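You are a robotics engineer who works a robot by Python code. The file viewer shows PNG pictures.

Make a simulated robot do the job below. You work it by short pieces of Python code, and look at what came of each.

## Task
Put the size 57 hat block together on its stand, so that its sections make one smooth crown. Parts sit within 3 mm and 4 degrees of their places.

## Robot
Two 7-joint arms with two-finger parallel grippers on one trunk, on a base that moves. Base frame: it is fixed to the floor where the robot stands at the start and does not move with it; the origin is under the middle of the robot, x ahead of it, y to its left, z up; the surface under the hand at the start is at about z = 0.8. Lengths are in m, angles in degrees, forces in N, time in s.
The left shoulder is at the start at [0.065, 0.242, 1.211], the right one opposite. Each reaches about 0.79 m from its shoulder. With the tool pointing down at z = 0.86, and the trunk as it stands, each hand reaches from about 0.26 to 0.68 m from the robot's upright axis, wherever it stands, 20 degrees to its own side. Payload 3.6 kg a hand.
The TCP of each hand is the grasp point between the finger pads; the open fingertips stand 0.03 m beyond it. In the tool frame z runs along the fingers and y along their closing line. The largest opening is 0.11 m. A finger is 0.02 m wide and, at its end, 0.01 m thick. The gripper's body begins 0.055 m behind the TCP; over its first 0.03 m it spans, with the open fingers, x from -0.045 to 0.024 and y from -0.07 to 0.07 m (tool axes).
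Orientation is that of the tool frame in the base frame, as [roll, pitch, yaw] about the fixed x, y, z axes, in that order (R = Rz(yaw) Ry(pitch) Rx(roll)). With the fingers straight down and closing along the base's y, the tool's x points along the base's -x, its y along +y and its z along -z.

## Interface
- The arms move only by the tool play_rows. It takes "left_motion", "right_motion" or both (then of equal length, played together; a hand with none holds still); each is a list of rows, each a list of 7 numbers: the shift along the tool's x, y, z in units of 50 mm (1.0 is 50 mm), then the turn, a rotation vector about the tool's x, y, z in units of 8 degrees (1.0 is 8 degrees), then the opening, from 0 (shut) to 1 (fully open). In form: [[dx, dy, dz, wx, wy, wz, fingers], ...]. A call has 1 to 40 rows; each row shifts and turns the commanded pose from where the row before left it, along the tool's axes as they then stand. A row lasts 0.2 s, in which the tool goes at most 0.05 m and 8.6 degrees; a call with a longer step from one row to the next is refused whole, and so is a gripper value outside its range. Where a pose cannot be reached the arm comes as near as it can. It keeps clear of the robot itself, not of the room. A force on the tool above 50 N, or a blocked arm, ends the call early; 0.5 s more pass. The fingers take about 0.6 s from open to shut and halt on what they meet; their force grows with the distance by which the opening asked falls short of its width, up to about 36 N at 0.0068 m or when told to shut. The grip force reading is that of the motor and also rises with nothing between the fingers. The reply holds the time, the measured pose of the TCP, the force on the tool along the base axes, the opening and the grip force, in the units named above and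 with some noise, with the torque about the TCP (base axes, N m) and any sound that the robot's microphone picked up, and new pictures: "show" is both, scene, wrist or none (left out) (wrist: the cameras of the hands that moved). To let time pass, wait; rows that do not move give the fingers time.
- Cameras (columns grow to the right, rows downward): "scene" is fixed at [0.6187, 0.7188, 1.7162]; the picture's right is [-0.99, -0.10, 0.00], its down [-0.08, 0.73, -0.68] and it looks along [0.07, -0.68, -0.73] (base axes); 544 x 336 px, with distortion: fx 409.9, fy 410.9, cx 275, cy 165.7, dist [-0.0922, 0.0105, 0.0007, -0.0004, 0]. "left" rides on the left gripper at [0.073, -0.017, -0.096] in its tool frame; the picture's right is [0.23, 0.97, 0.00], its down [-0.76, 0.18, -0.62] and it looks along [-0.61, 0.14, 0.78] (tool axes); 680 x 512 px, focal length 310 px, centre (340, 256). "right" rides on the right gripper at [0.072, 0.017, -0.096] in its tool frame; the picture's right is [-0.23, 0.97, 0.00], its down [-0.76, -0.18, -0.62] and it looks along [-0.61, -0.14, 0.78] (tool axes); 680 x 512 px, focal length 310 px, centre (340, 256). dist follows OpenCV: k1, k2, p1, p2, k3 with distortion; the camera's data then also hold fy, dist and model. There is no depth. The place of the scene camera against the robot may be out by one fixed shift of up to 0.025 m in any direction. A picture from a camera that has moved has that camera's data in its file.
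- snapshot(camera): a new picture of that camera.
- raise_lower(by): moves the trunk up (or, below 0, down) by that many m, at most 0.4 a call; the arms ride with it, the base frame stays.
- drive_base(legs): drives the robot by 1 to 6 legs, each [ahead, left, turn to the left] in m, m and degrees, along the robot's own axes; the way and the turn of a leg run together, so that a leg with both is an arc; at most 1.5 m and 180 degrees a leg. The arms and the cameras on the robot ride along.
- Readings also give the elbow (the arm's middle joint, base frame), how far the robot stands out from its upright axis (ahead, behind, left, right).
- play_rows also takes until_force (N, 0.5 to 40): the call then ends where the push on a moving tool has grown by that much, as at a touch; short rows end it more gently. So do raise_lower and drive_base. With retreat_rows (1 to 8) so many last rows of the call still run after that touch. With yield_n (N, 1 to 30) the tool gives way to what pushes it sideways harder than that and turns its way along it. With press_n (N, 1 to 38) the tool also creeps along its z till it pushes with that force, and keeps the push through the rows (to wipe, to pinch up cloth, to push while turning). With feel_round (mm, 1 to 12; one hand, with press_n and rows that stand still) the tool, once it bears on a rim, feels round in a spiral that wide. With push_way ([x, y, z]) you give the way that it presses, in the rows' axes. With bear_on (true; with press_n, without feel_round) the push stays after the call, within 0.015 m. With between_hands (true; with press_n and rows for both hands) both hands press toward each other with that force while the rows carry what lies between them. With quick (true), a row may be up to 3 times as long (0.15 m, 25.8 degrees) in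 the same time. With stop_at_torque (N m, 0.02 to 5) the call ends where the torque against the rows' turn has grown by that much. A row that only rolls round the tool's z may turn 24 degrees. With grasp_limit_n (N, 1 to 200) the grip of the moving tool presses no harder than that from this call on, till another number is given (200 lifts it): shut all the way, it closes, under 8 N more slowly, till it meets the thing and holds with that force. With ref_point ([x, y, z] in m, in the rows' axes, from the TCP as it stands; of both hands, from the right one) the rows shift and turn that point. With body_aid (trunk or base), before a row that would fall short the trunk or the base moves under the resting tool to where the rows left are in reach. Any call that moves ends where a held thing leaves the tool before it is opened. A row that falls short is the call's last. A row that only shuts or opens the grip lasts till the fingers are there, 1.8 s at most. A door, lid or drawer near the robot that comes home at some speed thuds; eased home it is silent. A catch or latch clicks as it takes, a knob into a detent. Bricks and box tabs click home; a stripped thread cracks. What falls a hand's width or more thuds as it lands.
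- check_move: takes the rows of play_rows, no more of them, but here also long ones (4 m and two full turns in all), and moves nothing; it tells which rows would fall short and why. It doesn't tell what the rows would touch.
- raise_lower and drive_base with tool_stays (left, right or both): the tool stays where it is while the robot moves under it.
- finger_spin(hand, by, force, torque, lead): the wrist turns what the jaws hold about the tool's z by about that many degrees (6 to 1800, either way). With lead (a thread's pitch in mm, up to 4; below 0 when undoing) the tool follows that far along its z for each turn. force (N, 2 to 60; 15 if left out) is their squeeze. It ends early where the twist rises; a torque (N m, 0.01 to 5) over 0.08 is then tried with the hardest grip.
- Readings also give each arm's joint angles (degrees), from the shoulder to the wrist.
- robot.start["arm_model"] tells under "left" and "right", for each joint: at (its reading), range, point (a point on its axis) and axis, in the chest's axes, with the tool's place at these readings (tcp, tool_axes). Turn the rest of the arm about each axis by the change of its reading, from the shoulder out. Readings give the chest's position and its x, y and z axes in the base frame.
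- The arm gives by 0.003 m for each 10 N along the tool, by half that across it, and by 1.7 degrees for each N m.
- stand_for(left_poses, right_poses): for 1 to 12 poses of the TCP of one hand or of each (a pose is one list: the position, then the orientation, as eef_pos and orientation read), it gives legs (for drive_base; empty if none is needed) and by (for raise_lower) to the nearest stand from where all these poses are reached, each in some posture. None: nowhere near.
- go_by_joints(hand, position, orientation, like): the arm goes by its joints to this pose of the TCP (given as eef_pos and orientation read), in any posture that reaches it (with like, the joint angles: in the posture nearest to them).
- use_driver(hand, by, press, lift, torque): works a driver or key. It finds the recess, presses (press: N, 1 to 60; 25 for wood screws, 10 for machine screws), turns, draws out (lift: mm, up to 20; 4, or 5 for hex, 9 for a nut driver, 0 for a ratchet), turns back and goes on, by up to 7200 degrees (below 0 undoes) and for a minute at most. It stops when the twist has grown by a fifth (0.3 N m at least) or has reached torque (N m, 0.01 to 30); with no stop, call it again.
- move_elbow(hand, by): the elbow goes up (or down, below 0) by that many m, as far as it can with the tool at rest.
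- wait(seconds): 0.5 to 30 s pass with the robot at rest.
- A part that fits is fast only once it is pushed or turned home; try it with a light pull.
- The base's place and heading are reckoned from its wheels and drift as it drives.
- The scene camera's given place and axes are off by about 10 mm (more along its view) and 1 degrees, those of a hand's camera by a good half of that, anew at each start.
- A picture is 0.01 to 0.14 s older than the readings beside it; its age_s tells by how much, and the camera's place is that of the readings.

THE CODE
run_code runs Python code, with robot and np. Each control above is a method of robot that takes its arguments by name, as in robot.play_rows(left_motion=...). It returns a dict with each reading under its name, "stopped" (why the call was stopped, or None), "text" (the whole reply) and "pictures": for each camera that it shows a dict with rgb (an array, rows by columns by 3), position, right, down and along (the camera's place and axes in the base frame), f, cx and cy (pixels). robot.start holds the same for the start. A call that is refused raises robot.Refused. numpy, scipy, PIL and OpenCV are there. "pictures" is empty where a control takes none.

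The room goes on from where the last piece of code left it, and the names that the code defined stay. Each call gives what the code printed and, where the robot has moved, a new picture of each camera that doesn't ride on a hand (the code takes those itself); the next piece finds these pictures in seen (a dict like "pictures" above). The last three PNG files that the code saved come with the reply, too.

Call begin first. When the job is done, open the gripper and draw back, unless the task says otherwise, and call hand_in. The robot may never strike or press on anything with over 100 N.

Request:
begin()

```text
The code runs in /workdir/runs/start0.
time: 0.0
left_eef_pos: [0.3866, 0.1413, 1.229]
left_orientation: [-180.0, 0.1, -179.9]
left_contact_force: [-0.1, -0.2, -1.0]
left_moment: [0.0, 0.0, 0.01]
left_width: 0.11
left_finger_force: 0.2
left_joint angles: [138.1, 36.5, -99.9, 109.0, 163.8, -115.1, 109.1]
left_elbow: [0.2695, 0.4012, 1.3811]
right_eef_pos: [0.4251, -0.2119, 1.1475]
right_orientation: [-180.0, 0.1, -180.0]
right_contact_force: [0.3, -0.9, -0.1]
right_moment: [0.0, -0.02, 0.01]
right_width: 0.1099
right_finger_force: 0.0
right_joint angles: [118.4, 48.9, -92.2, 112.5, 149.2, -120.2, 105.5]
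right_elbow: [0.2758, -0.4586, 1.2926]
trunk travel left (down, up): [-0.327, 0.436]
robot x, y, heading: [-0.0006, -0.0012, -0.1]
stands out: [0.48, 0.303, 0.469, 0.521]
chest position: [0.0448, -0.0006, 1.2141]
chest axes: [[0.9922, 0.0, -0.1249], [0.0, 1.0, 0.0], [0.1249, 0.0, 0.9922]]
at 0 s; pictures: scene
```

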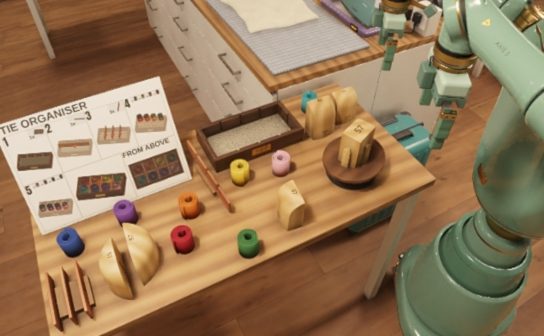

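```python
from PIL import Image
import cv2
print(robot.start.keys())
def save(p,name,scale=1):
    im=Image.fromarray(p['rgb'])
    if scale!=1: im=im.resize((int(im.width*scale),int(im.height*scale)),Image.LANCZOS)
    im.save(name)
for c in ['scene','left','right']:
    r=robot.snapshot(camera=c)
    p=r['pictures'][c]
    print({k:v for k,v in p.items() if k!='rgb'})
    save(p,c+'.png',3 if c=='scene' else 1.5)
print(robot.start['arm_model'])
```

```text
dict_keys(['stopped', 'text', 'time', 'left_eef_pos', 'left_orientation', 'left_contact_force', 'left_moment', 'left_width', 'left_finger_force', 'left_joint angles', 'left_elbow', 'right_eef_pos', 'right_orientation', 'right_contact_force', 'right_moment', 'right_width', 'right_finger_force', 'right_joint angles', 'right_elbow', 'trunk travel left (down, up)', 'robot x, y, heading', 'stands out', 'chest position', 'chest axes', 'pictures', 'arm_model'])
{'position': array([0.6187, 0.7188, 1.7162]), 'right': array([-0.9945, -0.1047,  0.    ]), 'down': array([-0.0764,  0.726 , -0.6834]), 'along': array([ 0.0716, -0.6797, -0.73  ]), 'f': 409.9, 'cx': 275.0, 'cy': 165.7, 'fy': 410.9, 'dist': array([-0.0922,  0.0105,  0.0007, -0.0004,  0.    ]), 'model': 'radial', 'age_s': 0.064}
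{'position': array([0.3157, 0.1246, 1.325 ]), 'right': array([-2.283e-01,  9.736e-01,  5.000e-04]), 'down': array([0.7615, 0.1782, 0.6233]), 'along': array([ 0.6066,  0.1426, -0.782 ]), 'f': 310.2, 'cx': 340.0, 'cy': 256.0, 'age_s': 0.036}
{'position': array([ 0.3533, -0.1959,  1.243 ]), 'right': array([0.226 , 0.9741, 0.0014]), 'down': array([ 0.7603, -0.1772,  0.625 ]), 'along': array([ 0.6091, -0.1402, -0.7806]), 'f': 310.2, 'cx': 340.0, 'cy': 256.0, 'age_s': 0.041}
{'left': {'at': [138.11, 36.45, -99.92, 109.0, 163.8, -115.1, 109.11], 'range': [[-66.0, 170.0], [-23.0, 147.0], [-147.0, 147.0], [2.0, 144.0], [-164.0, 164.0], [-164.0, 164.0], [-172.0, 172.0]], 'point': [[0.0194, 0.1737, 0.0002], [0.0194, 0.2418, 0.0002], [0.0696, 0.2974, 0.0563], [0.202, 0.404, 0.1964], [0.2508, 0.326, 0.226], [0.3127, 0.1414, 0.2472], [0.3196, 0.1414, 0.1927]], 'axis': [[0.0, -1.0, 0.0], [-0.7447, 0.0, 0.6674], [-0.5368, -0.5942, -0.599], [0.6653, 0.1386, -0.7337], [-0.3159, 0.9426, -0.1084], [-0.8746, 0.2828, 0.3938], [-0.1251, 0.0001, 0.9921]], 'slides': [False, False, False, False, False, False, False], 'tcp': [0.3365, 0.1414, 0.0587], 'tool_axes': [[-0.9921, -0.001, -0.1251], [-0.0009, 1.0, -0.0003], [0.1251, -0.0001, -0.9921]]}, 'right': {'at': [118.4, 48.87, -92.2, 112.49, 149.23, -120.21, 105.46], 'range': [[-66.0, 170.0], [-23.0, 147.0], [-147.0, 147.0], [2.0, 144.0], [-164.0, 164.0], [-164.0, 164.0], [-172.0, 172.0]], 'point': [[0.0194, -0.1736, 0.0002], [0.0194, -0.2417, 0.0002], [0.0735, -0.3122, 0.0295], [0.2197, -0.4575, 0.1074], [0.2804, -0.3879, 0.136], [0.3601, -0.2126, 0.1713], [0.3671, -0.2126, 0.1168]], 'axis': [[0.0, -1.0, 0.0], [0.4761, 0.0, -0.8794], [0.5785, -0.7532, 0.3132], [-0.4503, 0.0253, 0.8925], [0.4072, 0.8954, 0.1801], [0.8907, 0.2321, -0.3908], [0.1263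, 0.0001, -0.992]], 'slides': [False, False, False, False, False, False, False], 'tcp': [0.3841, -0.2126, -0.0172], 'tool_axes': [[-0.992, -0.0016, -0.1263], [-0.0016, 1.0, -0.0001], [0.1263, 0.0001, -0.992]]}}
at 0 s; pictures: scene.png, left.png, right.png
```

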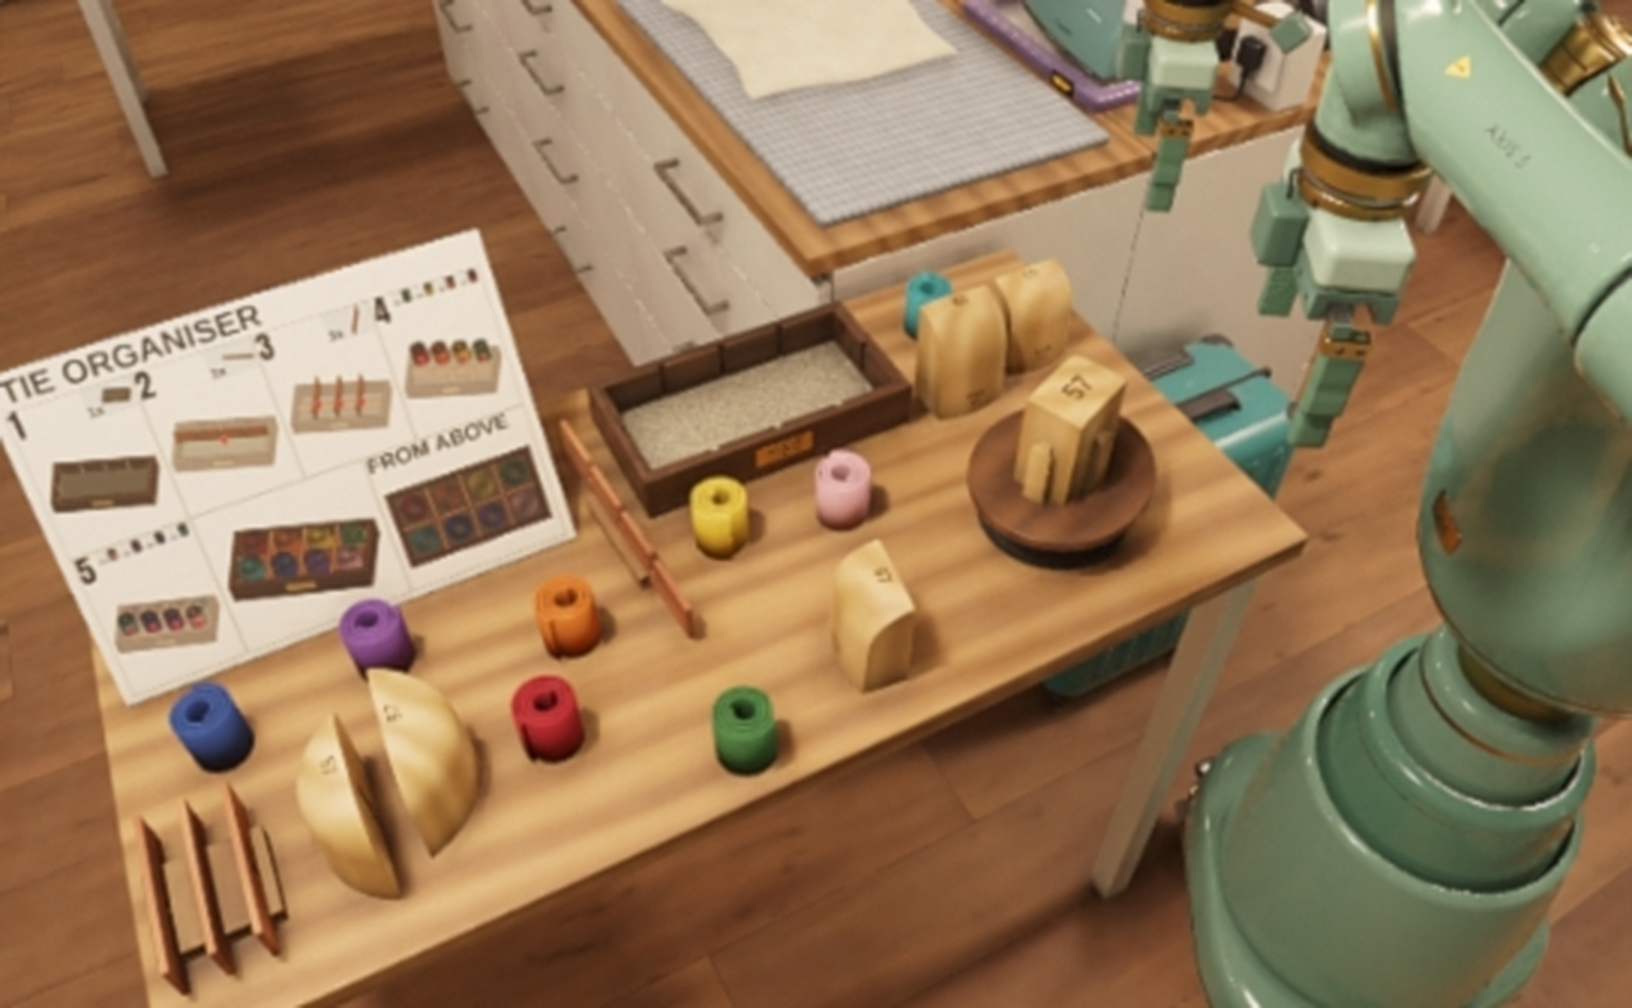

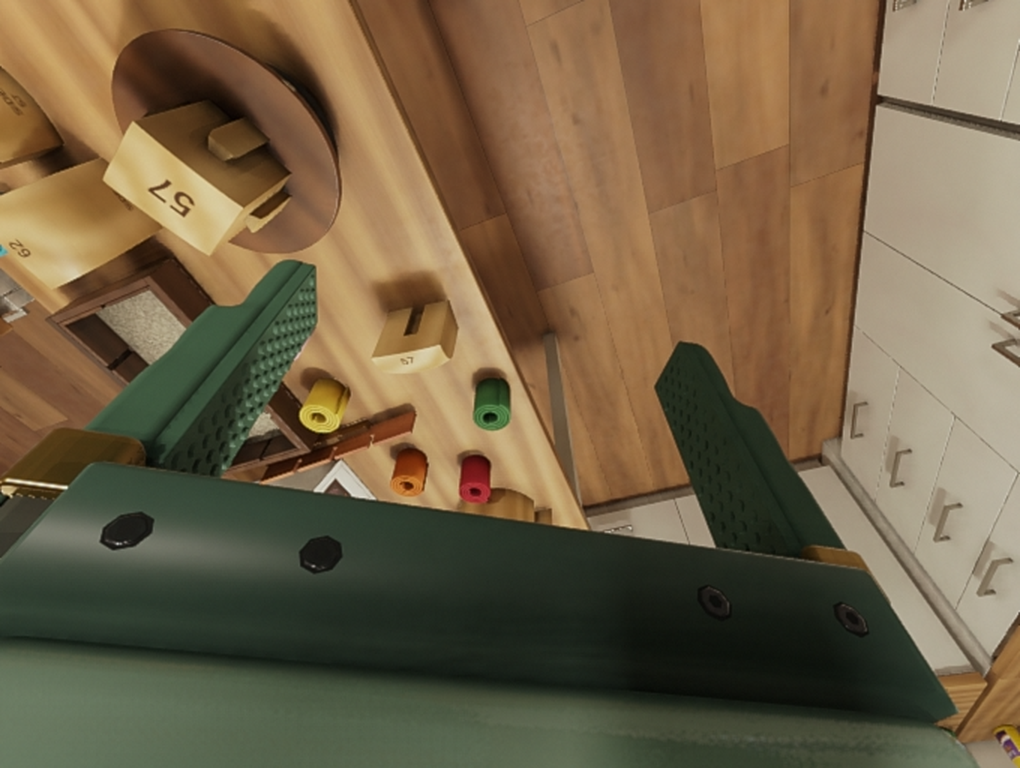

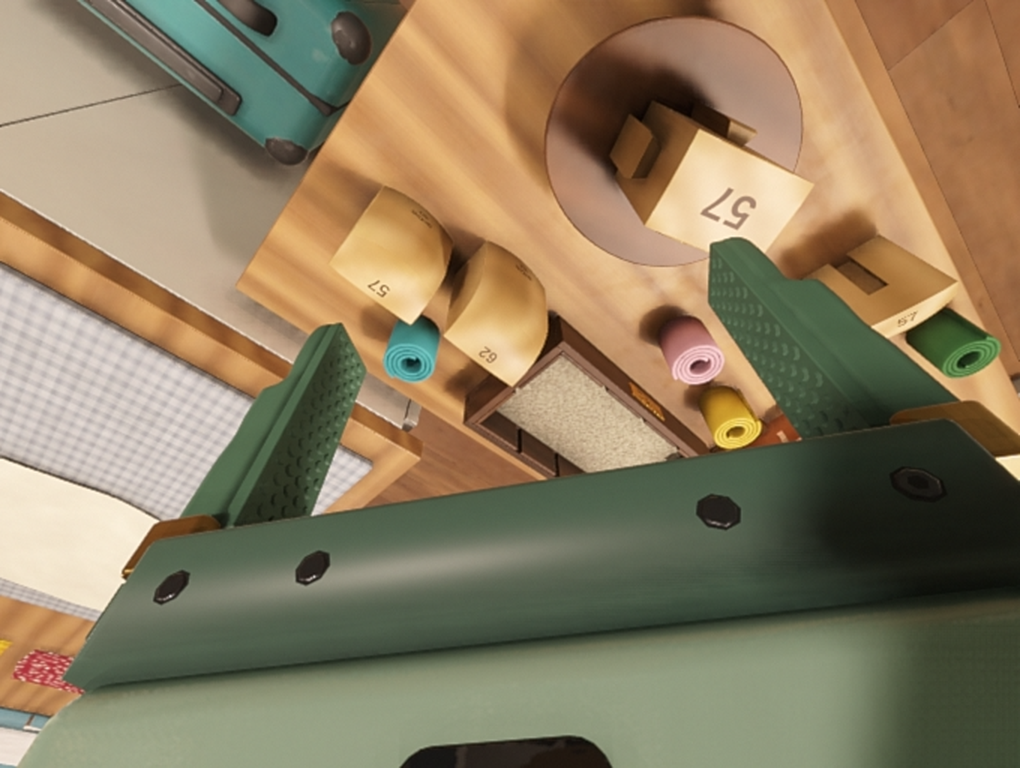

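```python
from scipy.spatial.transform import Rotation as Rot
np.set_printoptions(precision=4,suppress=True,linewidth=160)
def ray(p,u,v):
    if 'dist' in p:
        K=np.array([[p['f'],0,p['cx']],[0,p['fy'],p['cy']],[0,0,1]])
        x,y=cv2.undistortPoints(np.array([[[u,v]]],float),K,np.array(p['dist']))[0,0]
    else:
        x,y=(u-p['cx'])/p['f'],(v-p['cy'])/p['f']
    d=np.array(p['along'])+x*np.array(p['right'])+y*np.array(p['down'])
    return np.array(p['position']),d/np.linalg.norm(d)
def onz(p,u,v,z):
    o,d=ray(p,u,v); return o+d*(z-o[2])/d[2]
def proj(p,P):
    P=np.atleast_2d(P)-p['position']
    c=np.stack([P@p['right'],P@p['down'],P@p['along']],1)
    if 'dist' in p:
        K=np.array([[p['f'],0,p['cx']],[0,p['fy'],p['cy']],[0,0,1]])
        return cv2.projectPoints(c,np.zeros(3),np.zeros(3),K,np.array(p['dist']))[0][:,0]
    return np.stack([p['cx']+p['f']*c[:,0]/c[:,2],p['cy']+p['f']*c[:,1]/c[:,2]],1)
def tri(obs):
    A=np.zeros((3,3));b=np.zeros(3);rs=[]
    for p,u,v in obs:
        o,d=ray(p,u,v);M=np.eye(3)-np.outer(d,d);A+=M;b+=M@o;rs.append((o,M))
    X=np.linalg.solve(A,b)
    return X,[round(float(np.linalg.norm(M@(X-o))),4) for o,M in rs]
S0=robot.snapshot(camera='scene')['pictures']['scene']
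L0=robot.snapshot(camera='left')['pictures']['left']
R0=robot.snapshot(camera='right')['pictures']['right']
for n,(u,v) in dict(corner_near=(1305,540),corner_far=(1010,252),edge=(330,990),farleft=(95,650),side57=(885,670),bigA=(360,850),bigB=(430,810),s62=(960,400),s57b=(1040,360),stand=(1055,530),green=(745,750)).items():
    print(n,onz(S0,u/3,v/3,0.8))
print(tri([(S0,1076/3,386/3),(L0,172/1.5,197/1.5),(R0,728/1.5,208/1.5)]))
print(tri([(S0,883/3,574/3),(L0,407/1.5,361/1.5),(R0,906/1.5,320/1.5)]))
print(tri([(S0,1010/3,252/3),(R0,236/1.5,288/1.5)]))
print(tri([(S0,745/3,708/3),(L0,491/1.5,417/1.5),(R0,972/1.5,357/1.5)]))
```

```text
corner_near [ 0.2237 -0.1264  0.8   ]
corner_far [ 0.5204 -0.5798  0.8   ]
edge [1.0286 0.4131 0.8   ]
farleft [1.3727 0.1334 0.8   ]
side57 [0.6323 0.0724 0.8   ]
bigA [1.0455 0.2977 0.8   ]
bigB [0.9991 0.2551 0.8   ]
s62 [ 0.5757 -0.2956  0.8   ]
s57b [ 0.4862 -0.3734  0.8   ]
stand [ 0.4753 -0.1137  0.8   ]
green [0.7458 0.1681 0.8   ]
(array([ 0.4728, -0.0982,  0.9853]), [0.0179, 0.0116, 0.0103])
(array([0.6285, 0.0752, 0.9186]), [0.0165, 0.0087, 0.011])
(array([ 0.5133, -0.5194,  0.8278]), [0.0164, 0.0164])
(array([0.7281, 0.1883, 0.8737]), [0.0174, 0.0074, 0.0128])
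at 0 s; pictures: none, as the robot has not moved
```

```python
RD=np.array([[-1,0,0],[0,1,0],[0,0,-1.]])
def Rz(a): return Rot.from_euler('z',a,degrees=True).as_matrix()
def Rax(ax,a): 
    ax=np.array(ax,float); return Rot.from_rotvec(ax/np.linalg.norm(ax)*np.radians(a)).as_matrix()
def Rd(yaw,tilt=0):
    # tool down; heading yaw; tilt>0 swings the fingers toward the heading
    return Rz(yaw)@Rax([0,1,0],-tilt)@RD
def rpy(R): return Rot.from_matrix(R).as_euler('xyz',degrees=True).tolist()
def Rof(o): return Rot.from_euler('xyz',o,degrees=True).as_matrix()
ST={'r':robot.start}
GR={'left':1.0,'right':1.0}
def upd(r): 
    if 'left_eef_pos' in r: ST['r']=r
    return r
def pose(h): 
    r=ST['r']; return np.array(r[h+'_eef_pos']),Rof(r[h+'_orientation'])
def mkrows(p0,R0_,p1,R1,g,step=0.03,astep=6):
    rv=Rot.from_matrix(R0_.T@R1).as_rotvec()
    n=int(max(1,np.ceil(np.linalg.norm(p1-p0)/step-1e-6),np.ceil(np.degrees(np.linalg.norm(rv))/astep-1e-6)))
    rows=[];R=R0_.copy();dp=(p1-p0)/n;dR=Rot.from_rotvec(rv/n).as_matrix()
    for i in range(n):
        rows.append(list(R.T@dp/0.05)+list(np.degrees(rv/n)/8)+[g]);R=R@dR
    return [[float(x) for x in r] for r in rows]
def brief(h,r=None):
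    r=r or ST['r']
    print(h,'t',r['time'],'pos',r[h+'_eef_pos'],'ori',r[h+'_orientation'],'F',r[h+'_contact_force'],'M',r[h+'_moment'],'w',r[h+'_width'],'ff',r[h+'_finger_force'],'stop',r['stopped'])
def move(h,p=None,R=None,g=None,step=0.03,astep=6,quiet=False,**kw):
    p0,R0_=pose(h)
    p=p0 if p is None else np.array(p,float); R=R0_ if R is None else R
    if g is not None: GR[h]=g
    rows=mkrows(p0,R0_,p,R,GR[h],step,astep)
    for i in range(0,len(rows),40):
        r=upd(robot.play_rows(**{h+'_motion':rows[i:i+40]},**kw))
        if r['stopped']: break
    if not quiet: brief(h)
    p2,R2=pose(h)
    e=np.linalg.norm(p2-p);ea=np.degrees(Rot.from_matrix(R2.T@R).magnitude())
    if e>0.003 or ea>1.5: print('  !! off by',p2-p,round(ea,1),'deg')
    return r
def chk(h,p,R):
    p0,R0_=pose(h)
    r=robot.check_move(**{h+'_motion':mkrows(p0,R0_,np.array(p,float),R,GR[h],0.05,8)[:40]})
    return r['text']
def snap(c): 
    r=robot.snapshot(camera=c); upd(r); return r['pictures'][c]
CAM={}
for h,p in (('left',L0),('right',R0)):
    pp,RR=pose(h)
    CAM[h]=(RR.T@(p['position']-pp),RR.T@np.stack([p['right'],p['down'],p['along']],1))
print(CAM)
def crop(p,P,half,name,scale=None):
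    u,v=proj(p,P)[0] if len(P)==3 else P
    u=int(u);v=int(v)
    im=Image.fromarray(p['rgb']).crop((u-half,v-half,u+half,v+half))
    s=scale or 900//(2*half)
    im.resize((2*half*s,2*half*s),Image.BICUBIC).save(name); print(name,'origin',u-half,v-half,'scale',s)
print(chk('right',[0.42,-0.16,1.08],Rd(30,-15)))
print(chk('left',[0.42,0.25,1.23],Rd(0)))
```

```text
{'left': (array([ 0.0708, -0.0166, -0.0961]), array([[ 0.2266, -0.7629, -0.6055],
       [ 0.974 ,  0.1769,  0.1415],
       [-0.0009, -0.622 ,  0.7831]])), 'right': (array([ 0.0716,  0.016 , -0.0956]), array([[-0.226 , -0.7614, -0.6077],
       [ 0.9741, -0.1772, -0.1402],
       [-0.001 , -0.6237,  0.7817]]))}
every row is in reach
every row is in reach
at 0 s; pictures: scene
```

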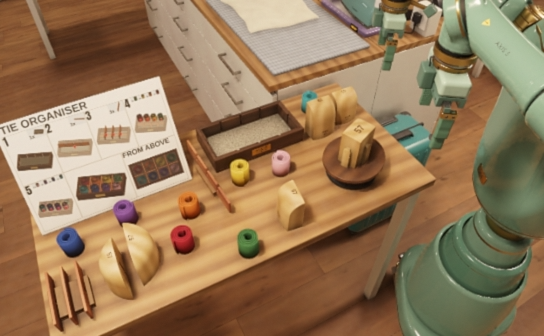

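```python
V={}
move('left',[0.39,0.22,1.23],Rd(0))
move('right',[0.38,-0.14,1.08],Rd(15,0)); V['c1']=snap('right'); save(V['c1'],'a.png',1.5)
move('right',[0.49,-0.12,1.08],Rd(15,-20)); V['c2']=snap('right'); save(V['c2'],'b.png',1.5)
move('right',[0.44,-0.20,1.08],Rd(70,0)); V['c3']=snap('right'); save(V['c3'],'c.png',1.5)
```

```text
left t 1.6 pos [0.3914, 0.1878, 1.2306] ori [-179.6, 0.5, -179.5] F [0.4, -1.1, 0.2] M [0.02, 0.03, 0.0] w 0.11 ff 0.0 stop None
  !! off by [ 0.0014 -0.0322  0.0006] 0.8 deg
right t 3.0 pos [0.3795, -0.142, 1.0807] ori [-179.7, 0.1, -165.1] F [-0.5, 0.0, 0.3] M [0.04, -0.01, -0.02] w 0.1099 ff 0.1 stop None
right t 4.3 pos [0.4903, -0.1189, 1.0805] ori [179.6, -20.3, -164.7] F [0.2, -0.7, -0.4] M [0.0, -0.05, 0.02] w 0.1099 ff 0.2 stop None
right t 6.7 pos [0.4399, -0.2006, 1.0781] ori [-179.4, 0.1, -109.9] F [-0.4, -0.3, 0.2] M [0.02, 0.02, 0.01] w 0.1099 ff 0.1 stop None
at 7 s; pictures: scene, a.png, b.png, c.png
```

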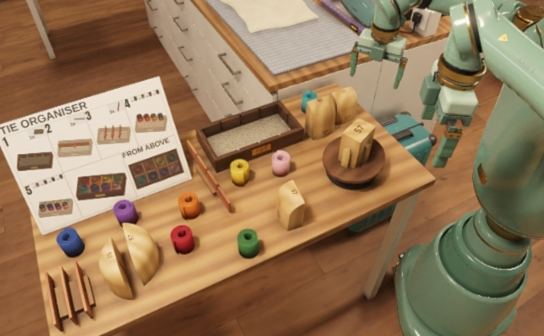

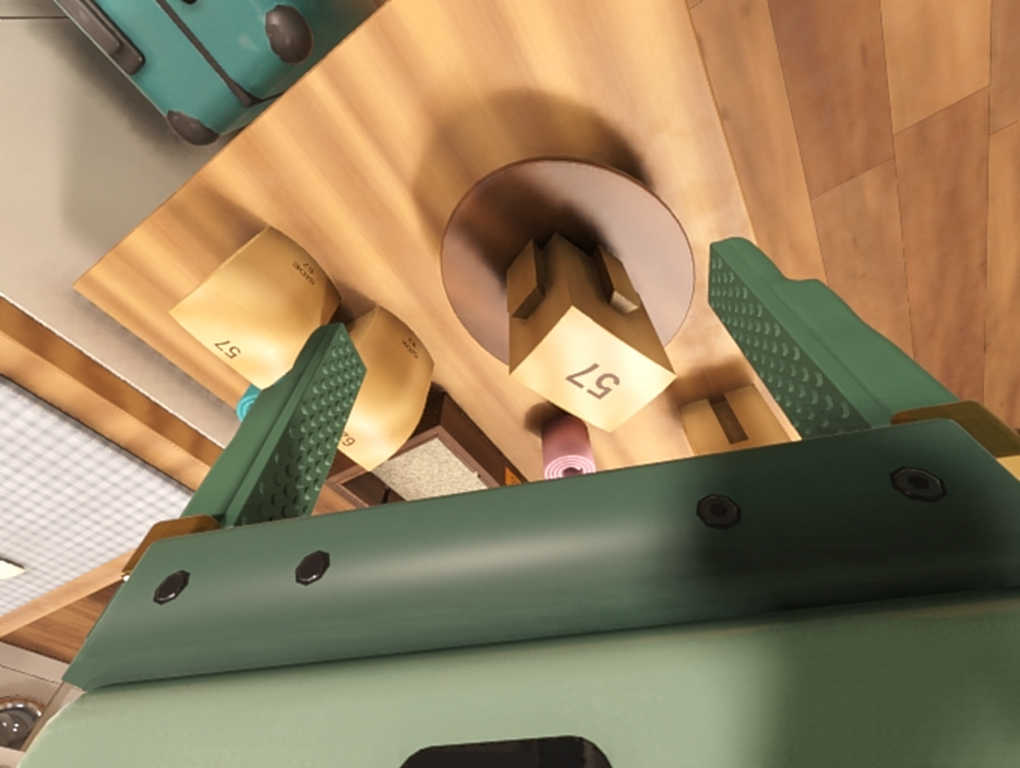

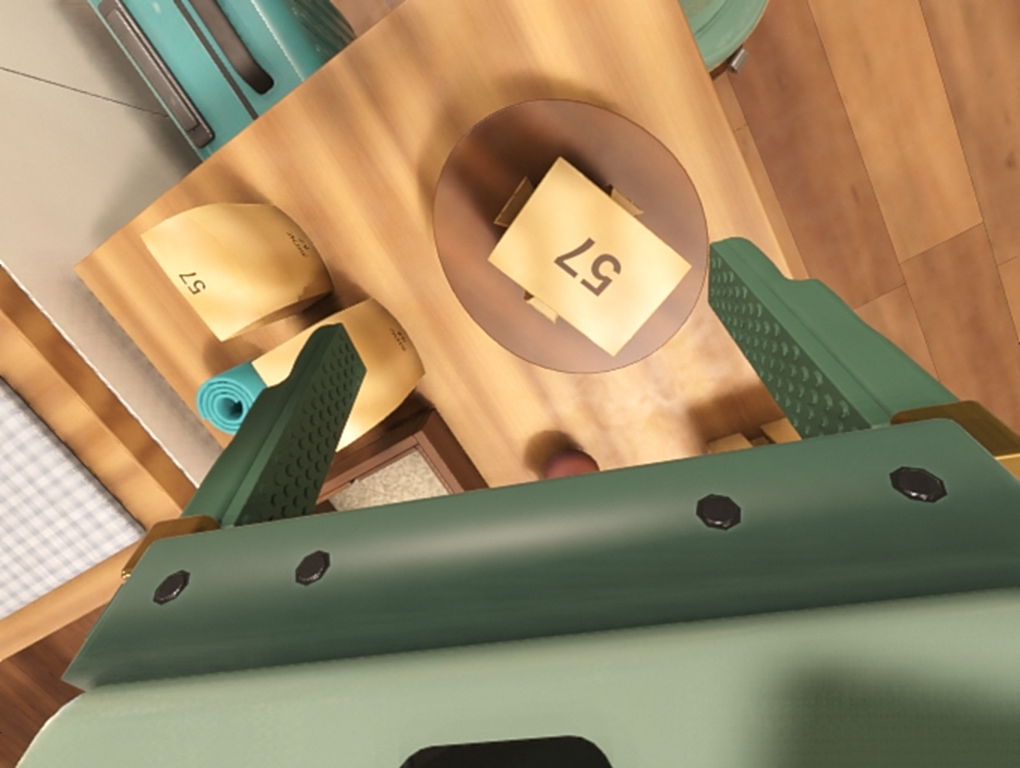

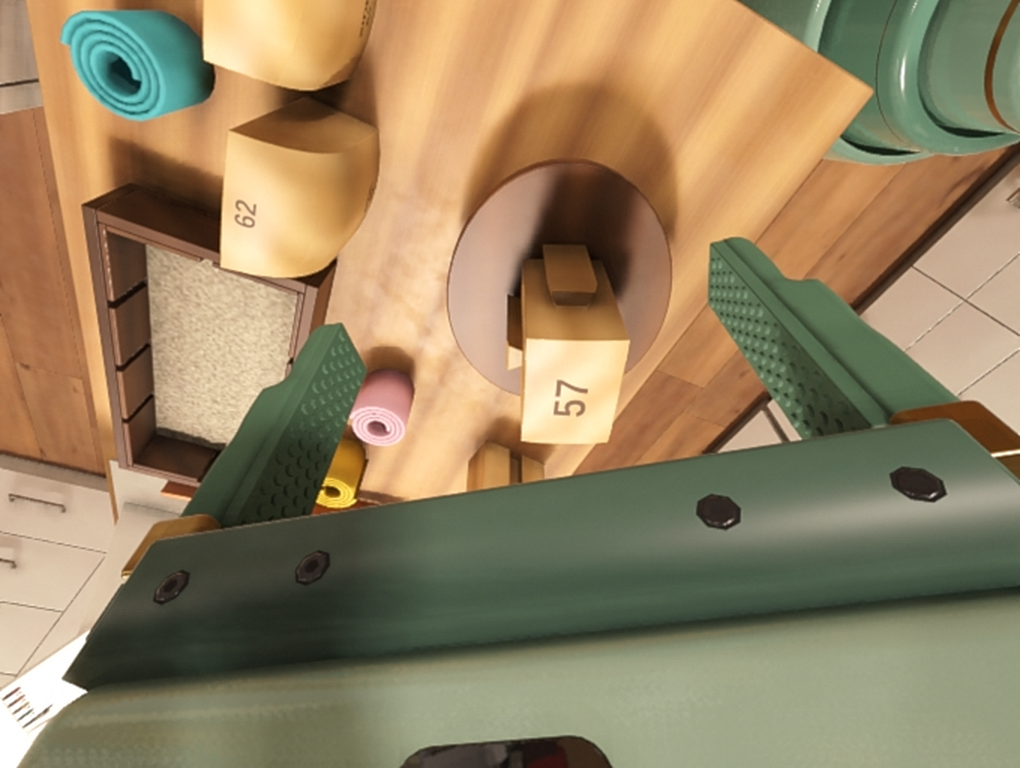

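```python
crop(V['c1'],(380,195),100,'a.png',5)
crop(V['c2'],(380,160),100,'b.png',5)
crop(V['c3'],(375,200),100,'c.png',5)
print(ST['r']['text'])
```

```text
a.png origin 280 95 scale 5
b.png origin 280 60 scale 5
c.png origin 275 100 scale 5
time: 6.7
left_eef_pos: [0.3906, 0.1867, 1.2298]
left_orientation: [-179.6, 0.5, -179.5]
left_contact_force: [-0.3, 0.1, -0.1]
left_moment: [0.01, 0.01, -0.01]
left_width: 0.11
left_finger_force: 0.0
left_joint angles: [145.7, 42.6, -109.5, 110.8, 163.8, -112.3, 100.1]
left_elbow: [0.2333, 0.433, 1.39]
right_eef_pos: [0.4399, -0.2006, 1.0781]
right_orientation: [-179.4, 0.1, -109.9]
right_contact_force: [-0.4, -0.3, 0.2]
right_moment: [0.02, 0.02, 0.01]
right_width: 0.1099
right_finger_force: 0.1
right_joint angles: [91.8, 45.7, -72.2, 113.4, 139.4, -131.3, 44.8]
right_elbow: [0.3066, -0.4484, 1.1998]
right joints allow a turn about the tool's z of: [170.0, -240.0]
trunk travel left (down, up): [-0.327, 0.436]
robot x, y, heading: [-0.0006, -0.0012, -0.1]
stands out: [0.509, 0.303, 0.503, 0.515]
chest position: [0.046, 0.0008, 1.2136]
chest axes: [[0.9921, 0.0, -0.1252], [0.0, 1.0, -0.0002], [0.1252, 0.0002, 0.9921]]
at 7 s; pictures: a.png, b.png, c.png
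```

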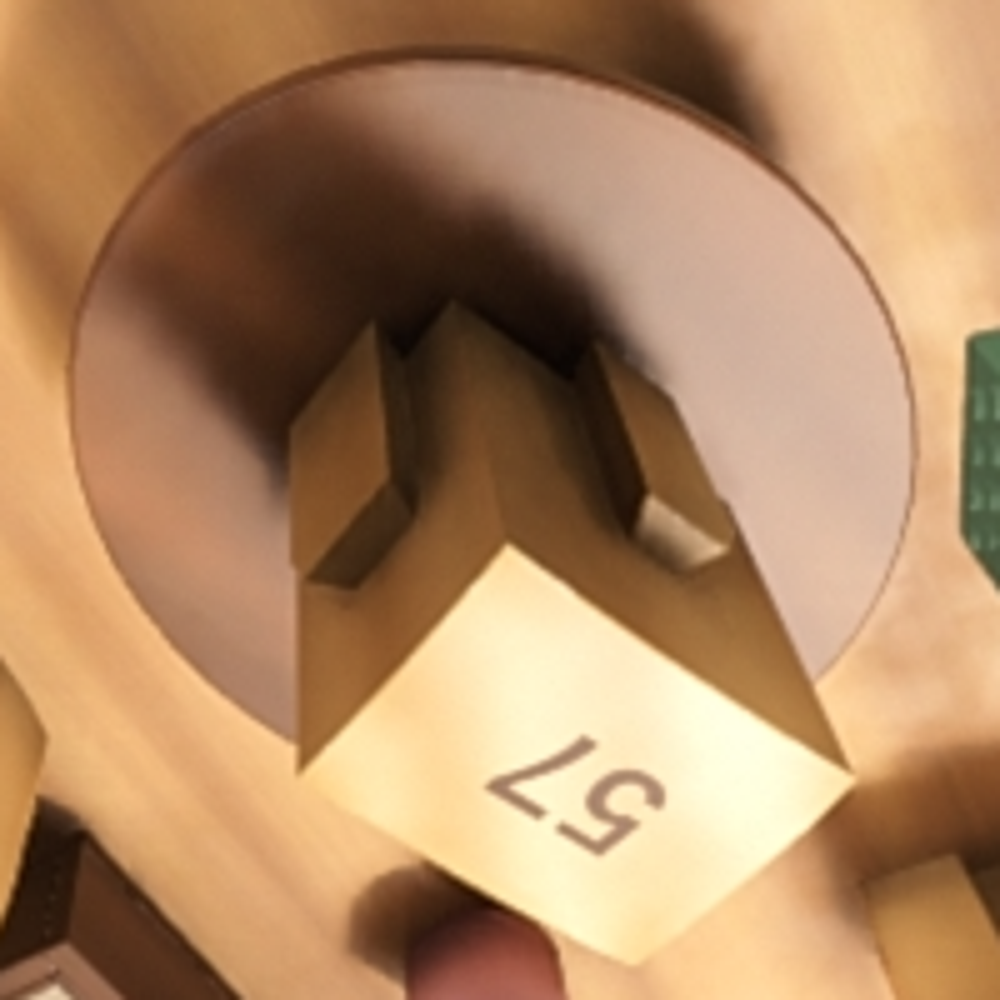

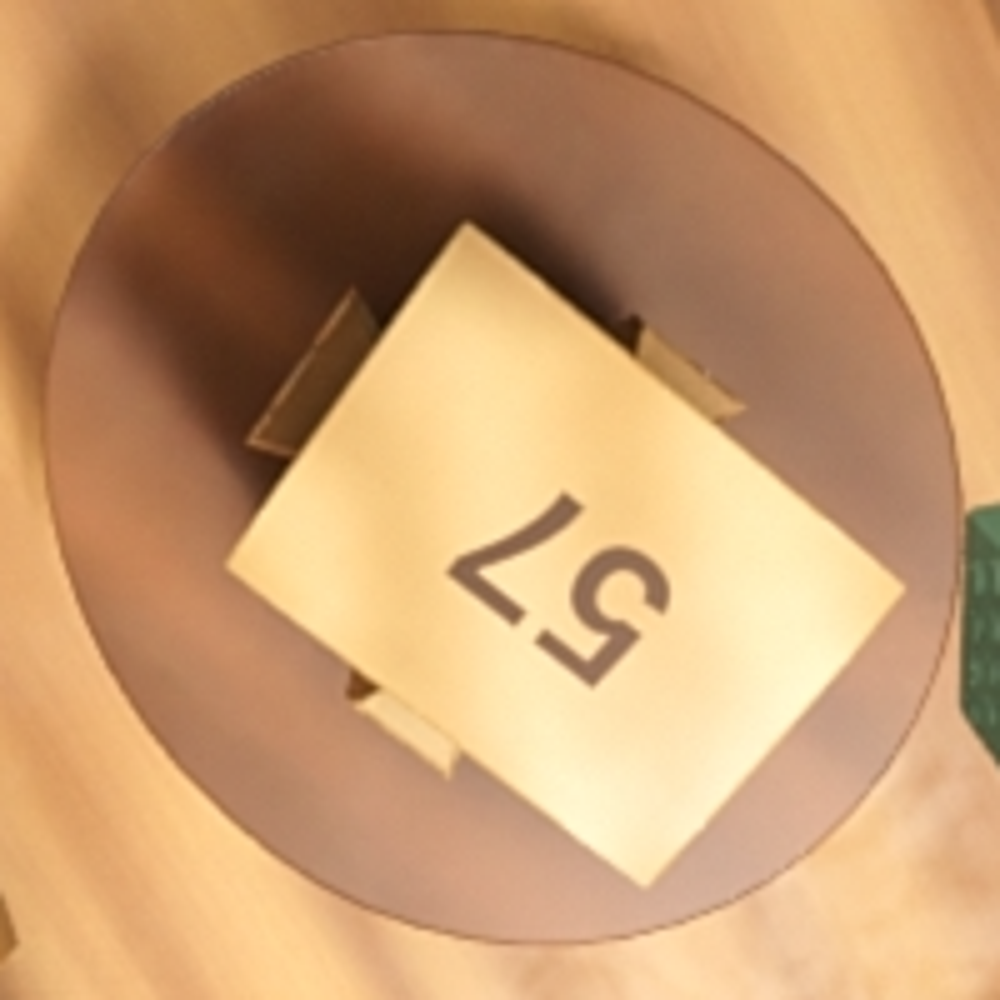

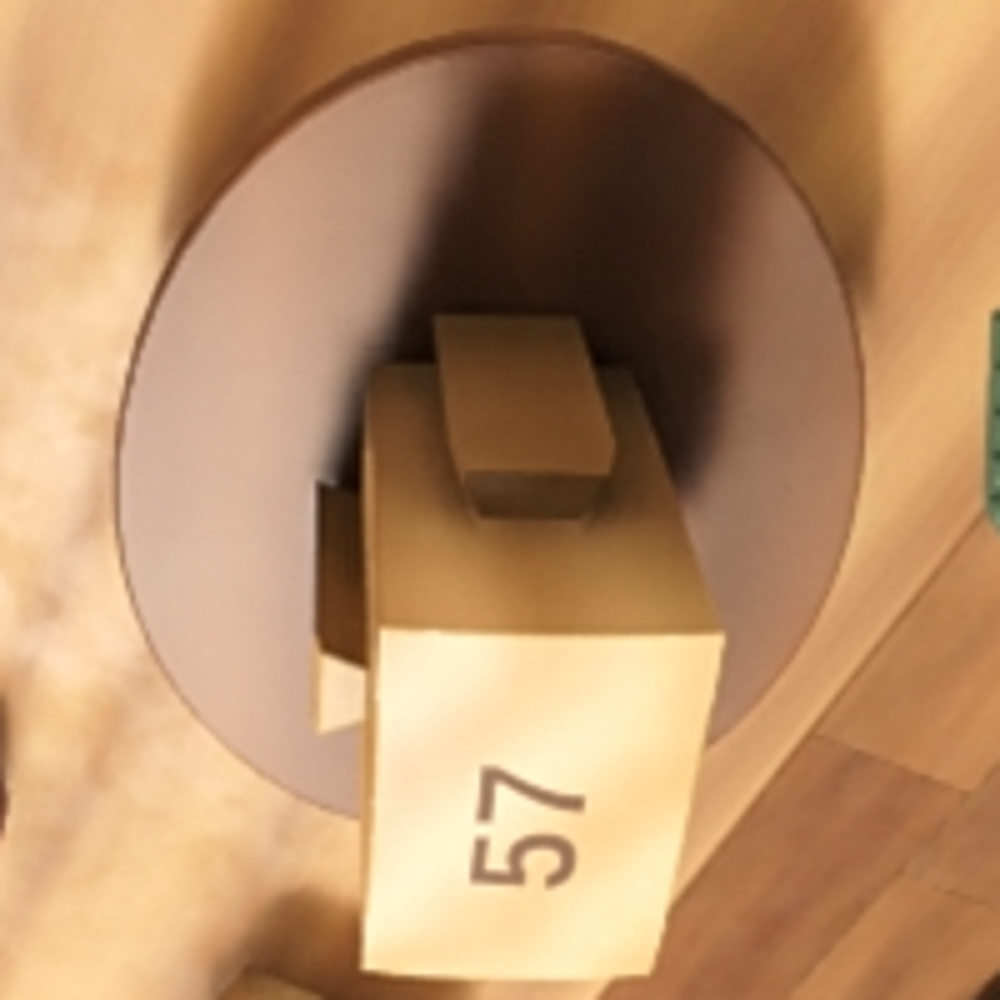

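```python
for i in range(4):
    p=snap('right'); print(ST['r']['right_eef_pos'],ST['r']['right_orientation'],p['position'],p['along'])
def view(h,name,p,R,**kw):
    move(h,p,R,**kw); upd(robot.wait(seconds=0.5)); V[name]=snap(h); V[name]['hand']=h; V[name]['tcp']=pose(h); return V[name]
view('right','c4',[0.535,-0.175,1.08],Rd(125,0)); crop(V['c4'],[0.472,-0.1,0.93],100,'a.png',5)
print(chk('right',[0.56,-0.06,1.08],Rd(190,0)))
print(ST['r']['right_joint angles'])
```

```text
[0.4399, -0.2006, 1.0781] [-179.4, 0.1, -109.9] [ 0.3975 -0.2635  1.174 ] [ 0.3459  0.5226 -0.7793]
[0.4399, -0.2006, 1.0781] [-179.4, 0.1, -109.9] [ 0.3975 -0.2635  1.174 ] [ 0.3459  0.5226 -0.7793]
[0.4399, -0.2006, 1.0781] [-179.4, 0.1, -109.9] [ 0.3975 -0.2635  1.174 ] [ 0.3459  0.5226 -0.7793]
[0.4399, -0.2006, 1.0781] [-179.4, 0.1, -109.9] [ 0.3975 -0.2635  1.174 ] [ 0.3459  0.5226 -0.7793]
right t 9.2 pos [0.5349, -0.1766, 1.0796] ori [179.9, 0.1, -55.0] F [0.6, 0.4, -0.1] M [-0.01, -0.01, 0.01] w 0.1099 ff 0.1 stop None
a.png origin 271 133 scale 5
every row is in reach
[88.7, 30.3, -66.0, 86.2, 135.1, -140.3, -17.9]
at 10 s; pictures: scene, a.png
```

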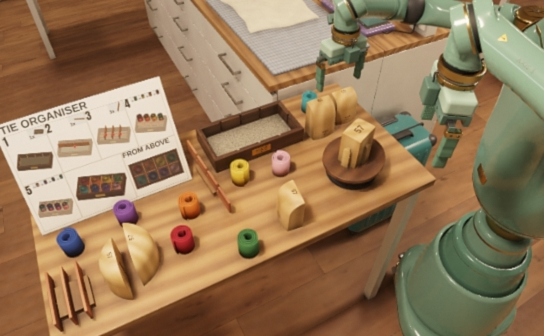

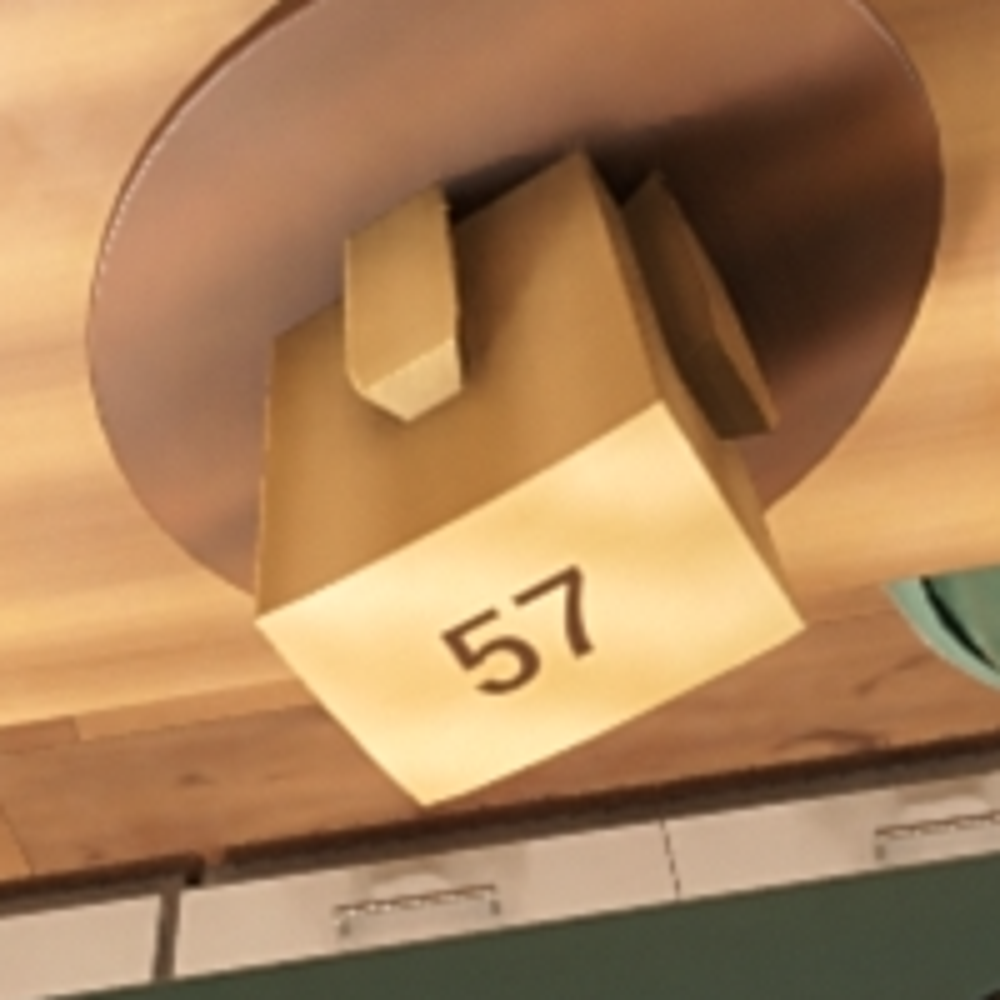

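```python
view('right','c5',[0.55,-0.06,1.08],Rd(190,0)); crop(V['c5'],[0.472,-0.1,0.93],100,'a.png',5)
print(ST['r']['right_joint angles'])
view('right','c6',[0.47,-0.12,1.16],Rd(100,-25)); crop(V['c6'],[0.472,-0.1,0.93],100,'b.png',5)
view('right','c7',[0.43,-0.03,1.08],Rd(-55,0)); crop(V['c7'],[0.472,-0.1,0.93],100,'c.png',5)
print(ST['r']['right_joint angles'])
```

```text
right t 13.0 pos [0.5493, -0.0563, 1.0818] ori [-179.7, 0.4, 10.1] F [0.1, -0.4, -0.7] M [-0.01, 0.02, -0.01] w 0.1099 ff 0.1 stop None
  !! off by [-0.0007  0.0037  0.0018] 0.5 deg
a.png origin 289 113 scale 5
[89.9, 10.4, -65.5, 71.2, 130.0, -140.8, -78.8]
right t 17.2 pos [0.4689, -0.1222, 1.1599] ori [-179.7, -25.1, -80.1] F [0.3, 0.0, 0.0] M [-0.04, 0.0, -0.01] w 0.1099 ff 0.0 stop None
b.png origin 259 125 scale 5
right t 23.3 pos [0.4301, -0.0294, 1.0805] ori [180.0, -0.1, 124.7] F [-0.5, -0.4, -0.6] M [0.0, 0.01, 0.0] w 0.1099 ff 0.1 stop None
c.png origin 252 120 scale 5
[132.3, 11.1, -121.1, 101.0, 144.5, -76.1, 149.2]
at 24 s; pictures: scene, a.png, b.png, c.png
```

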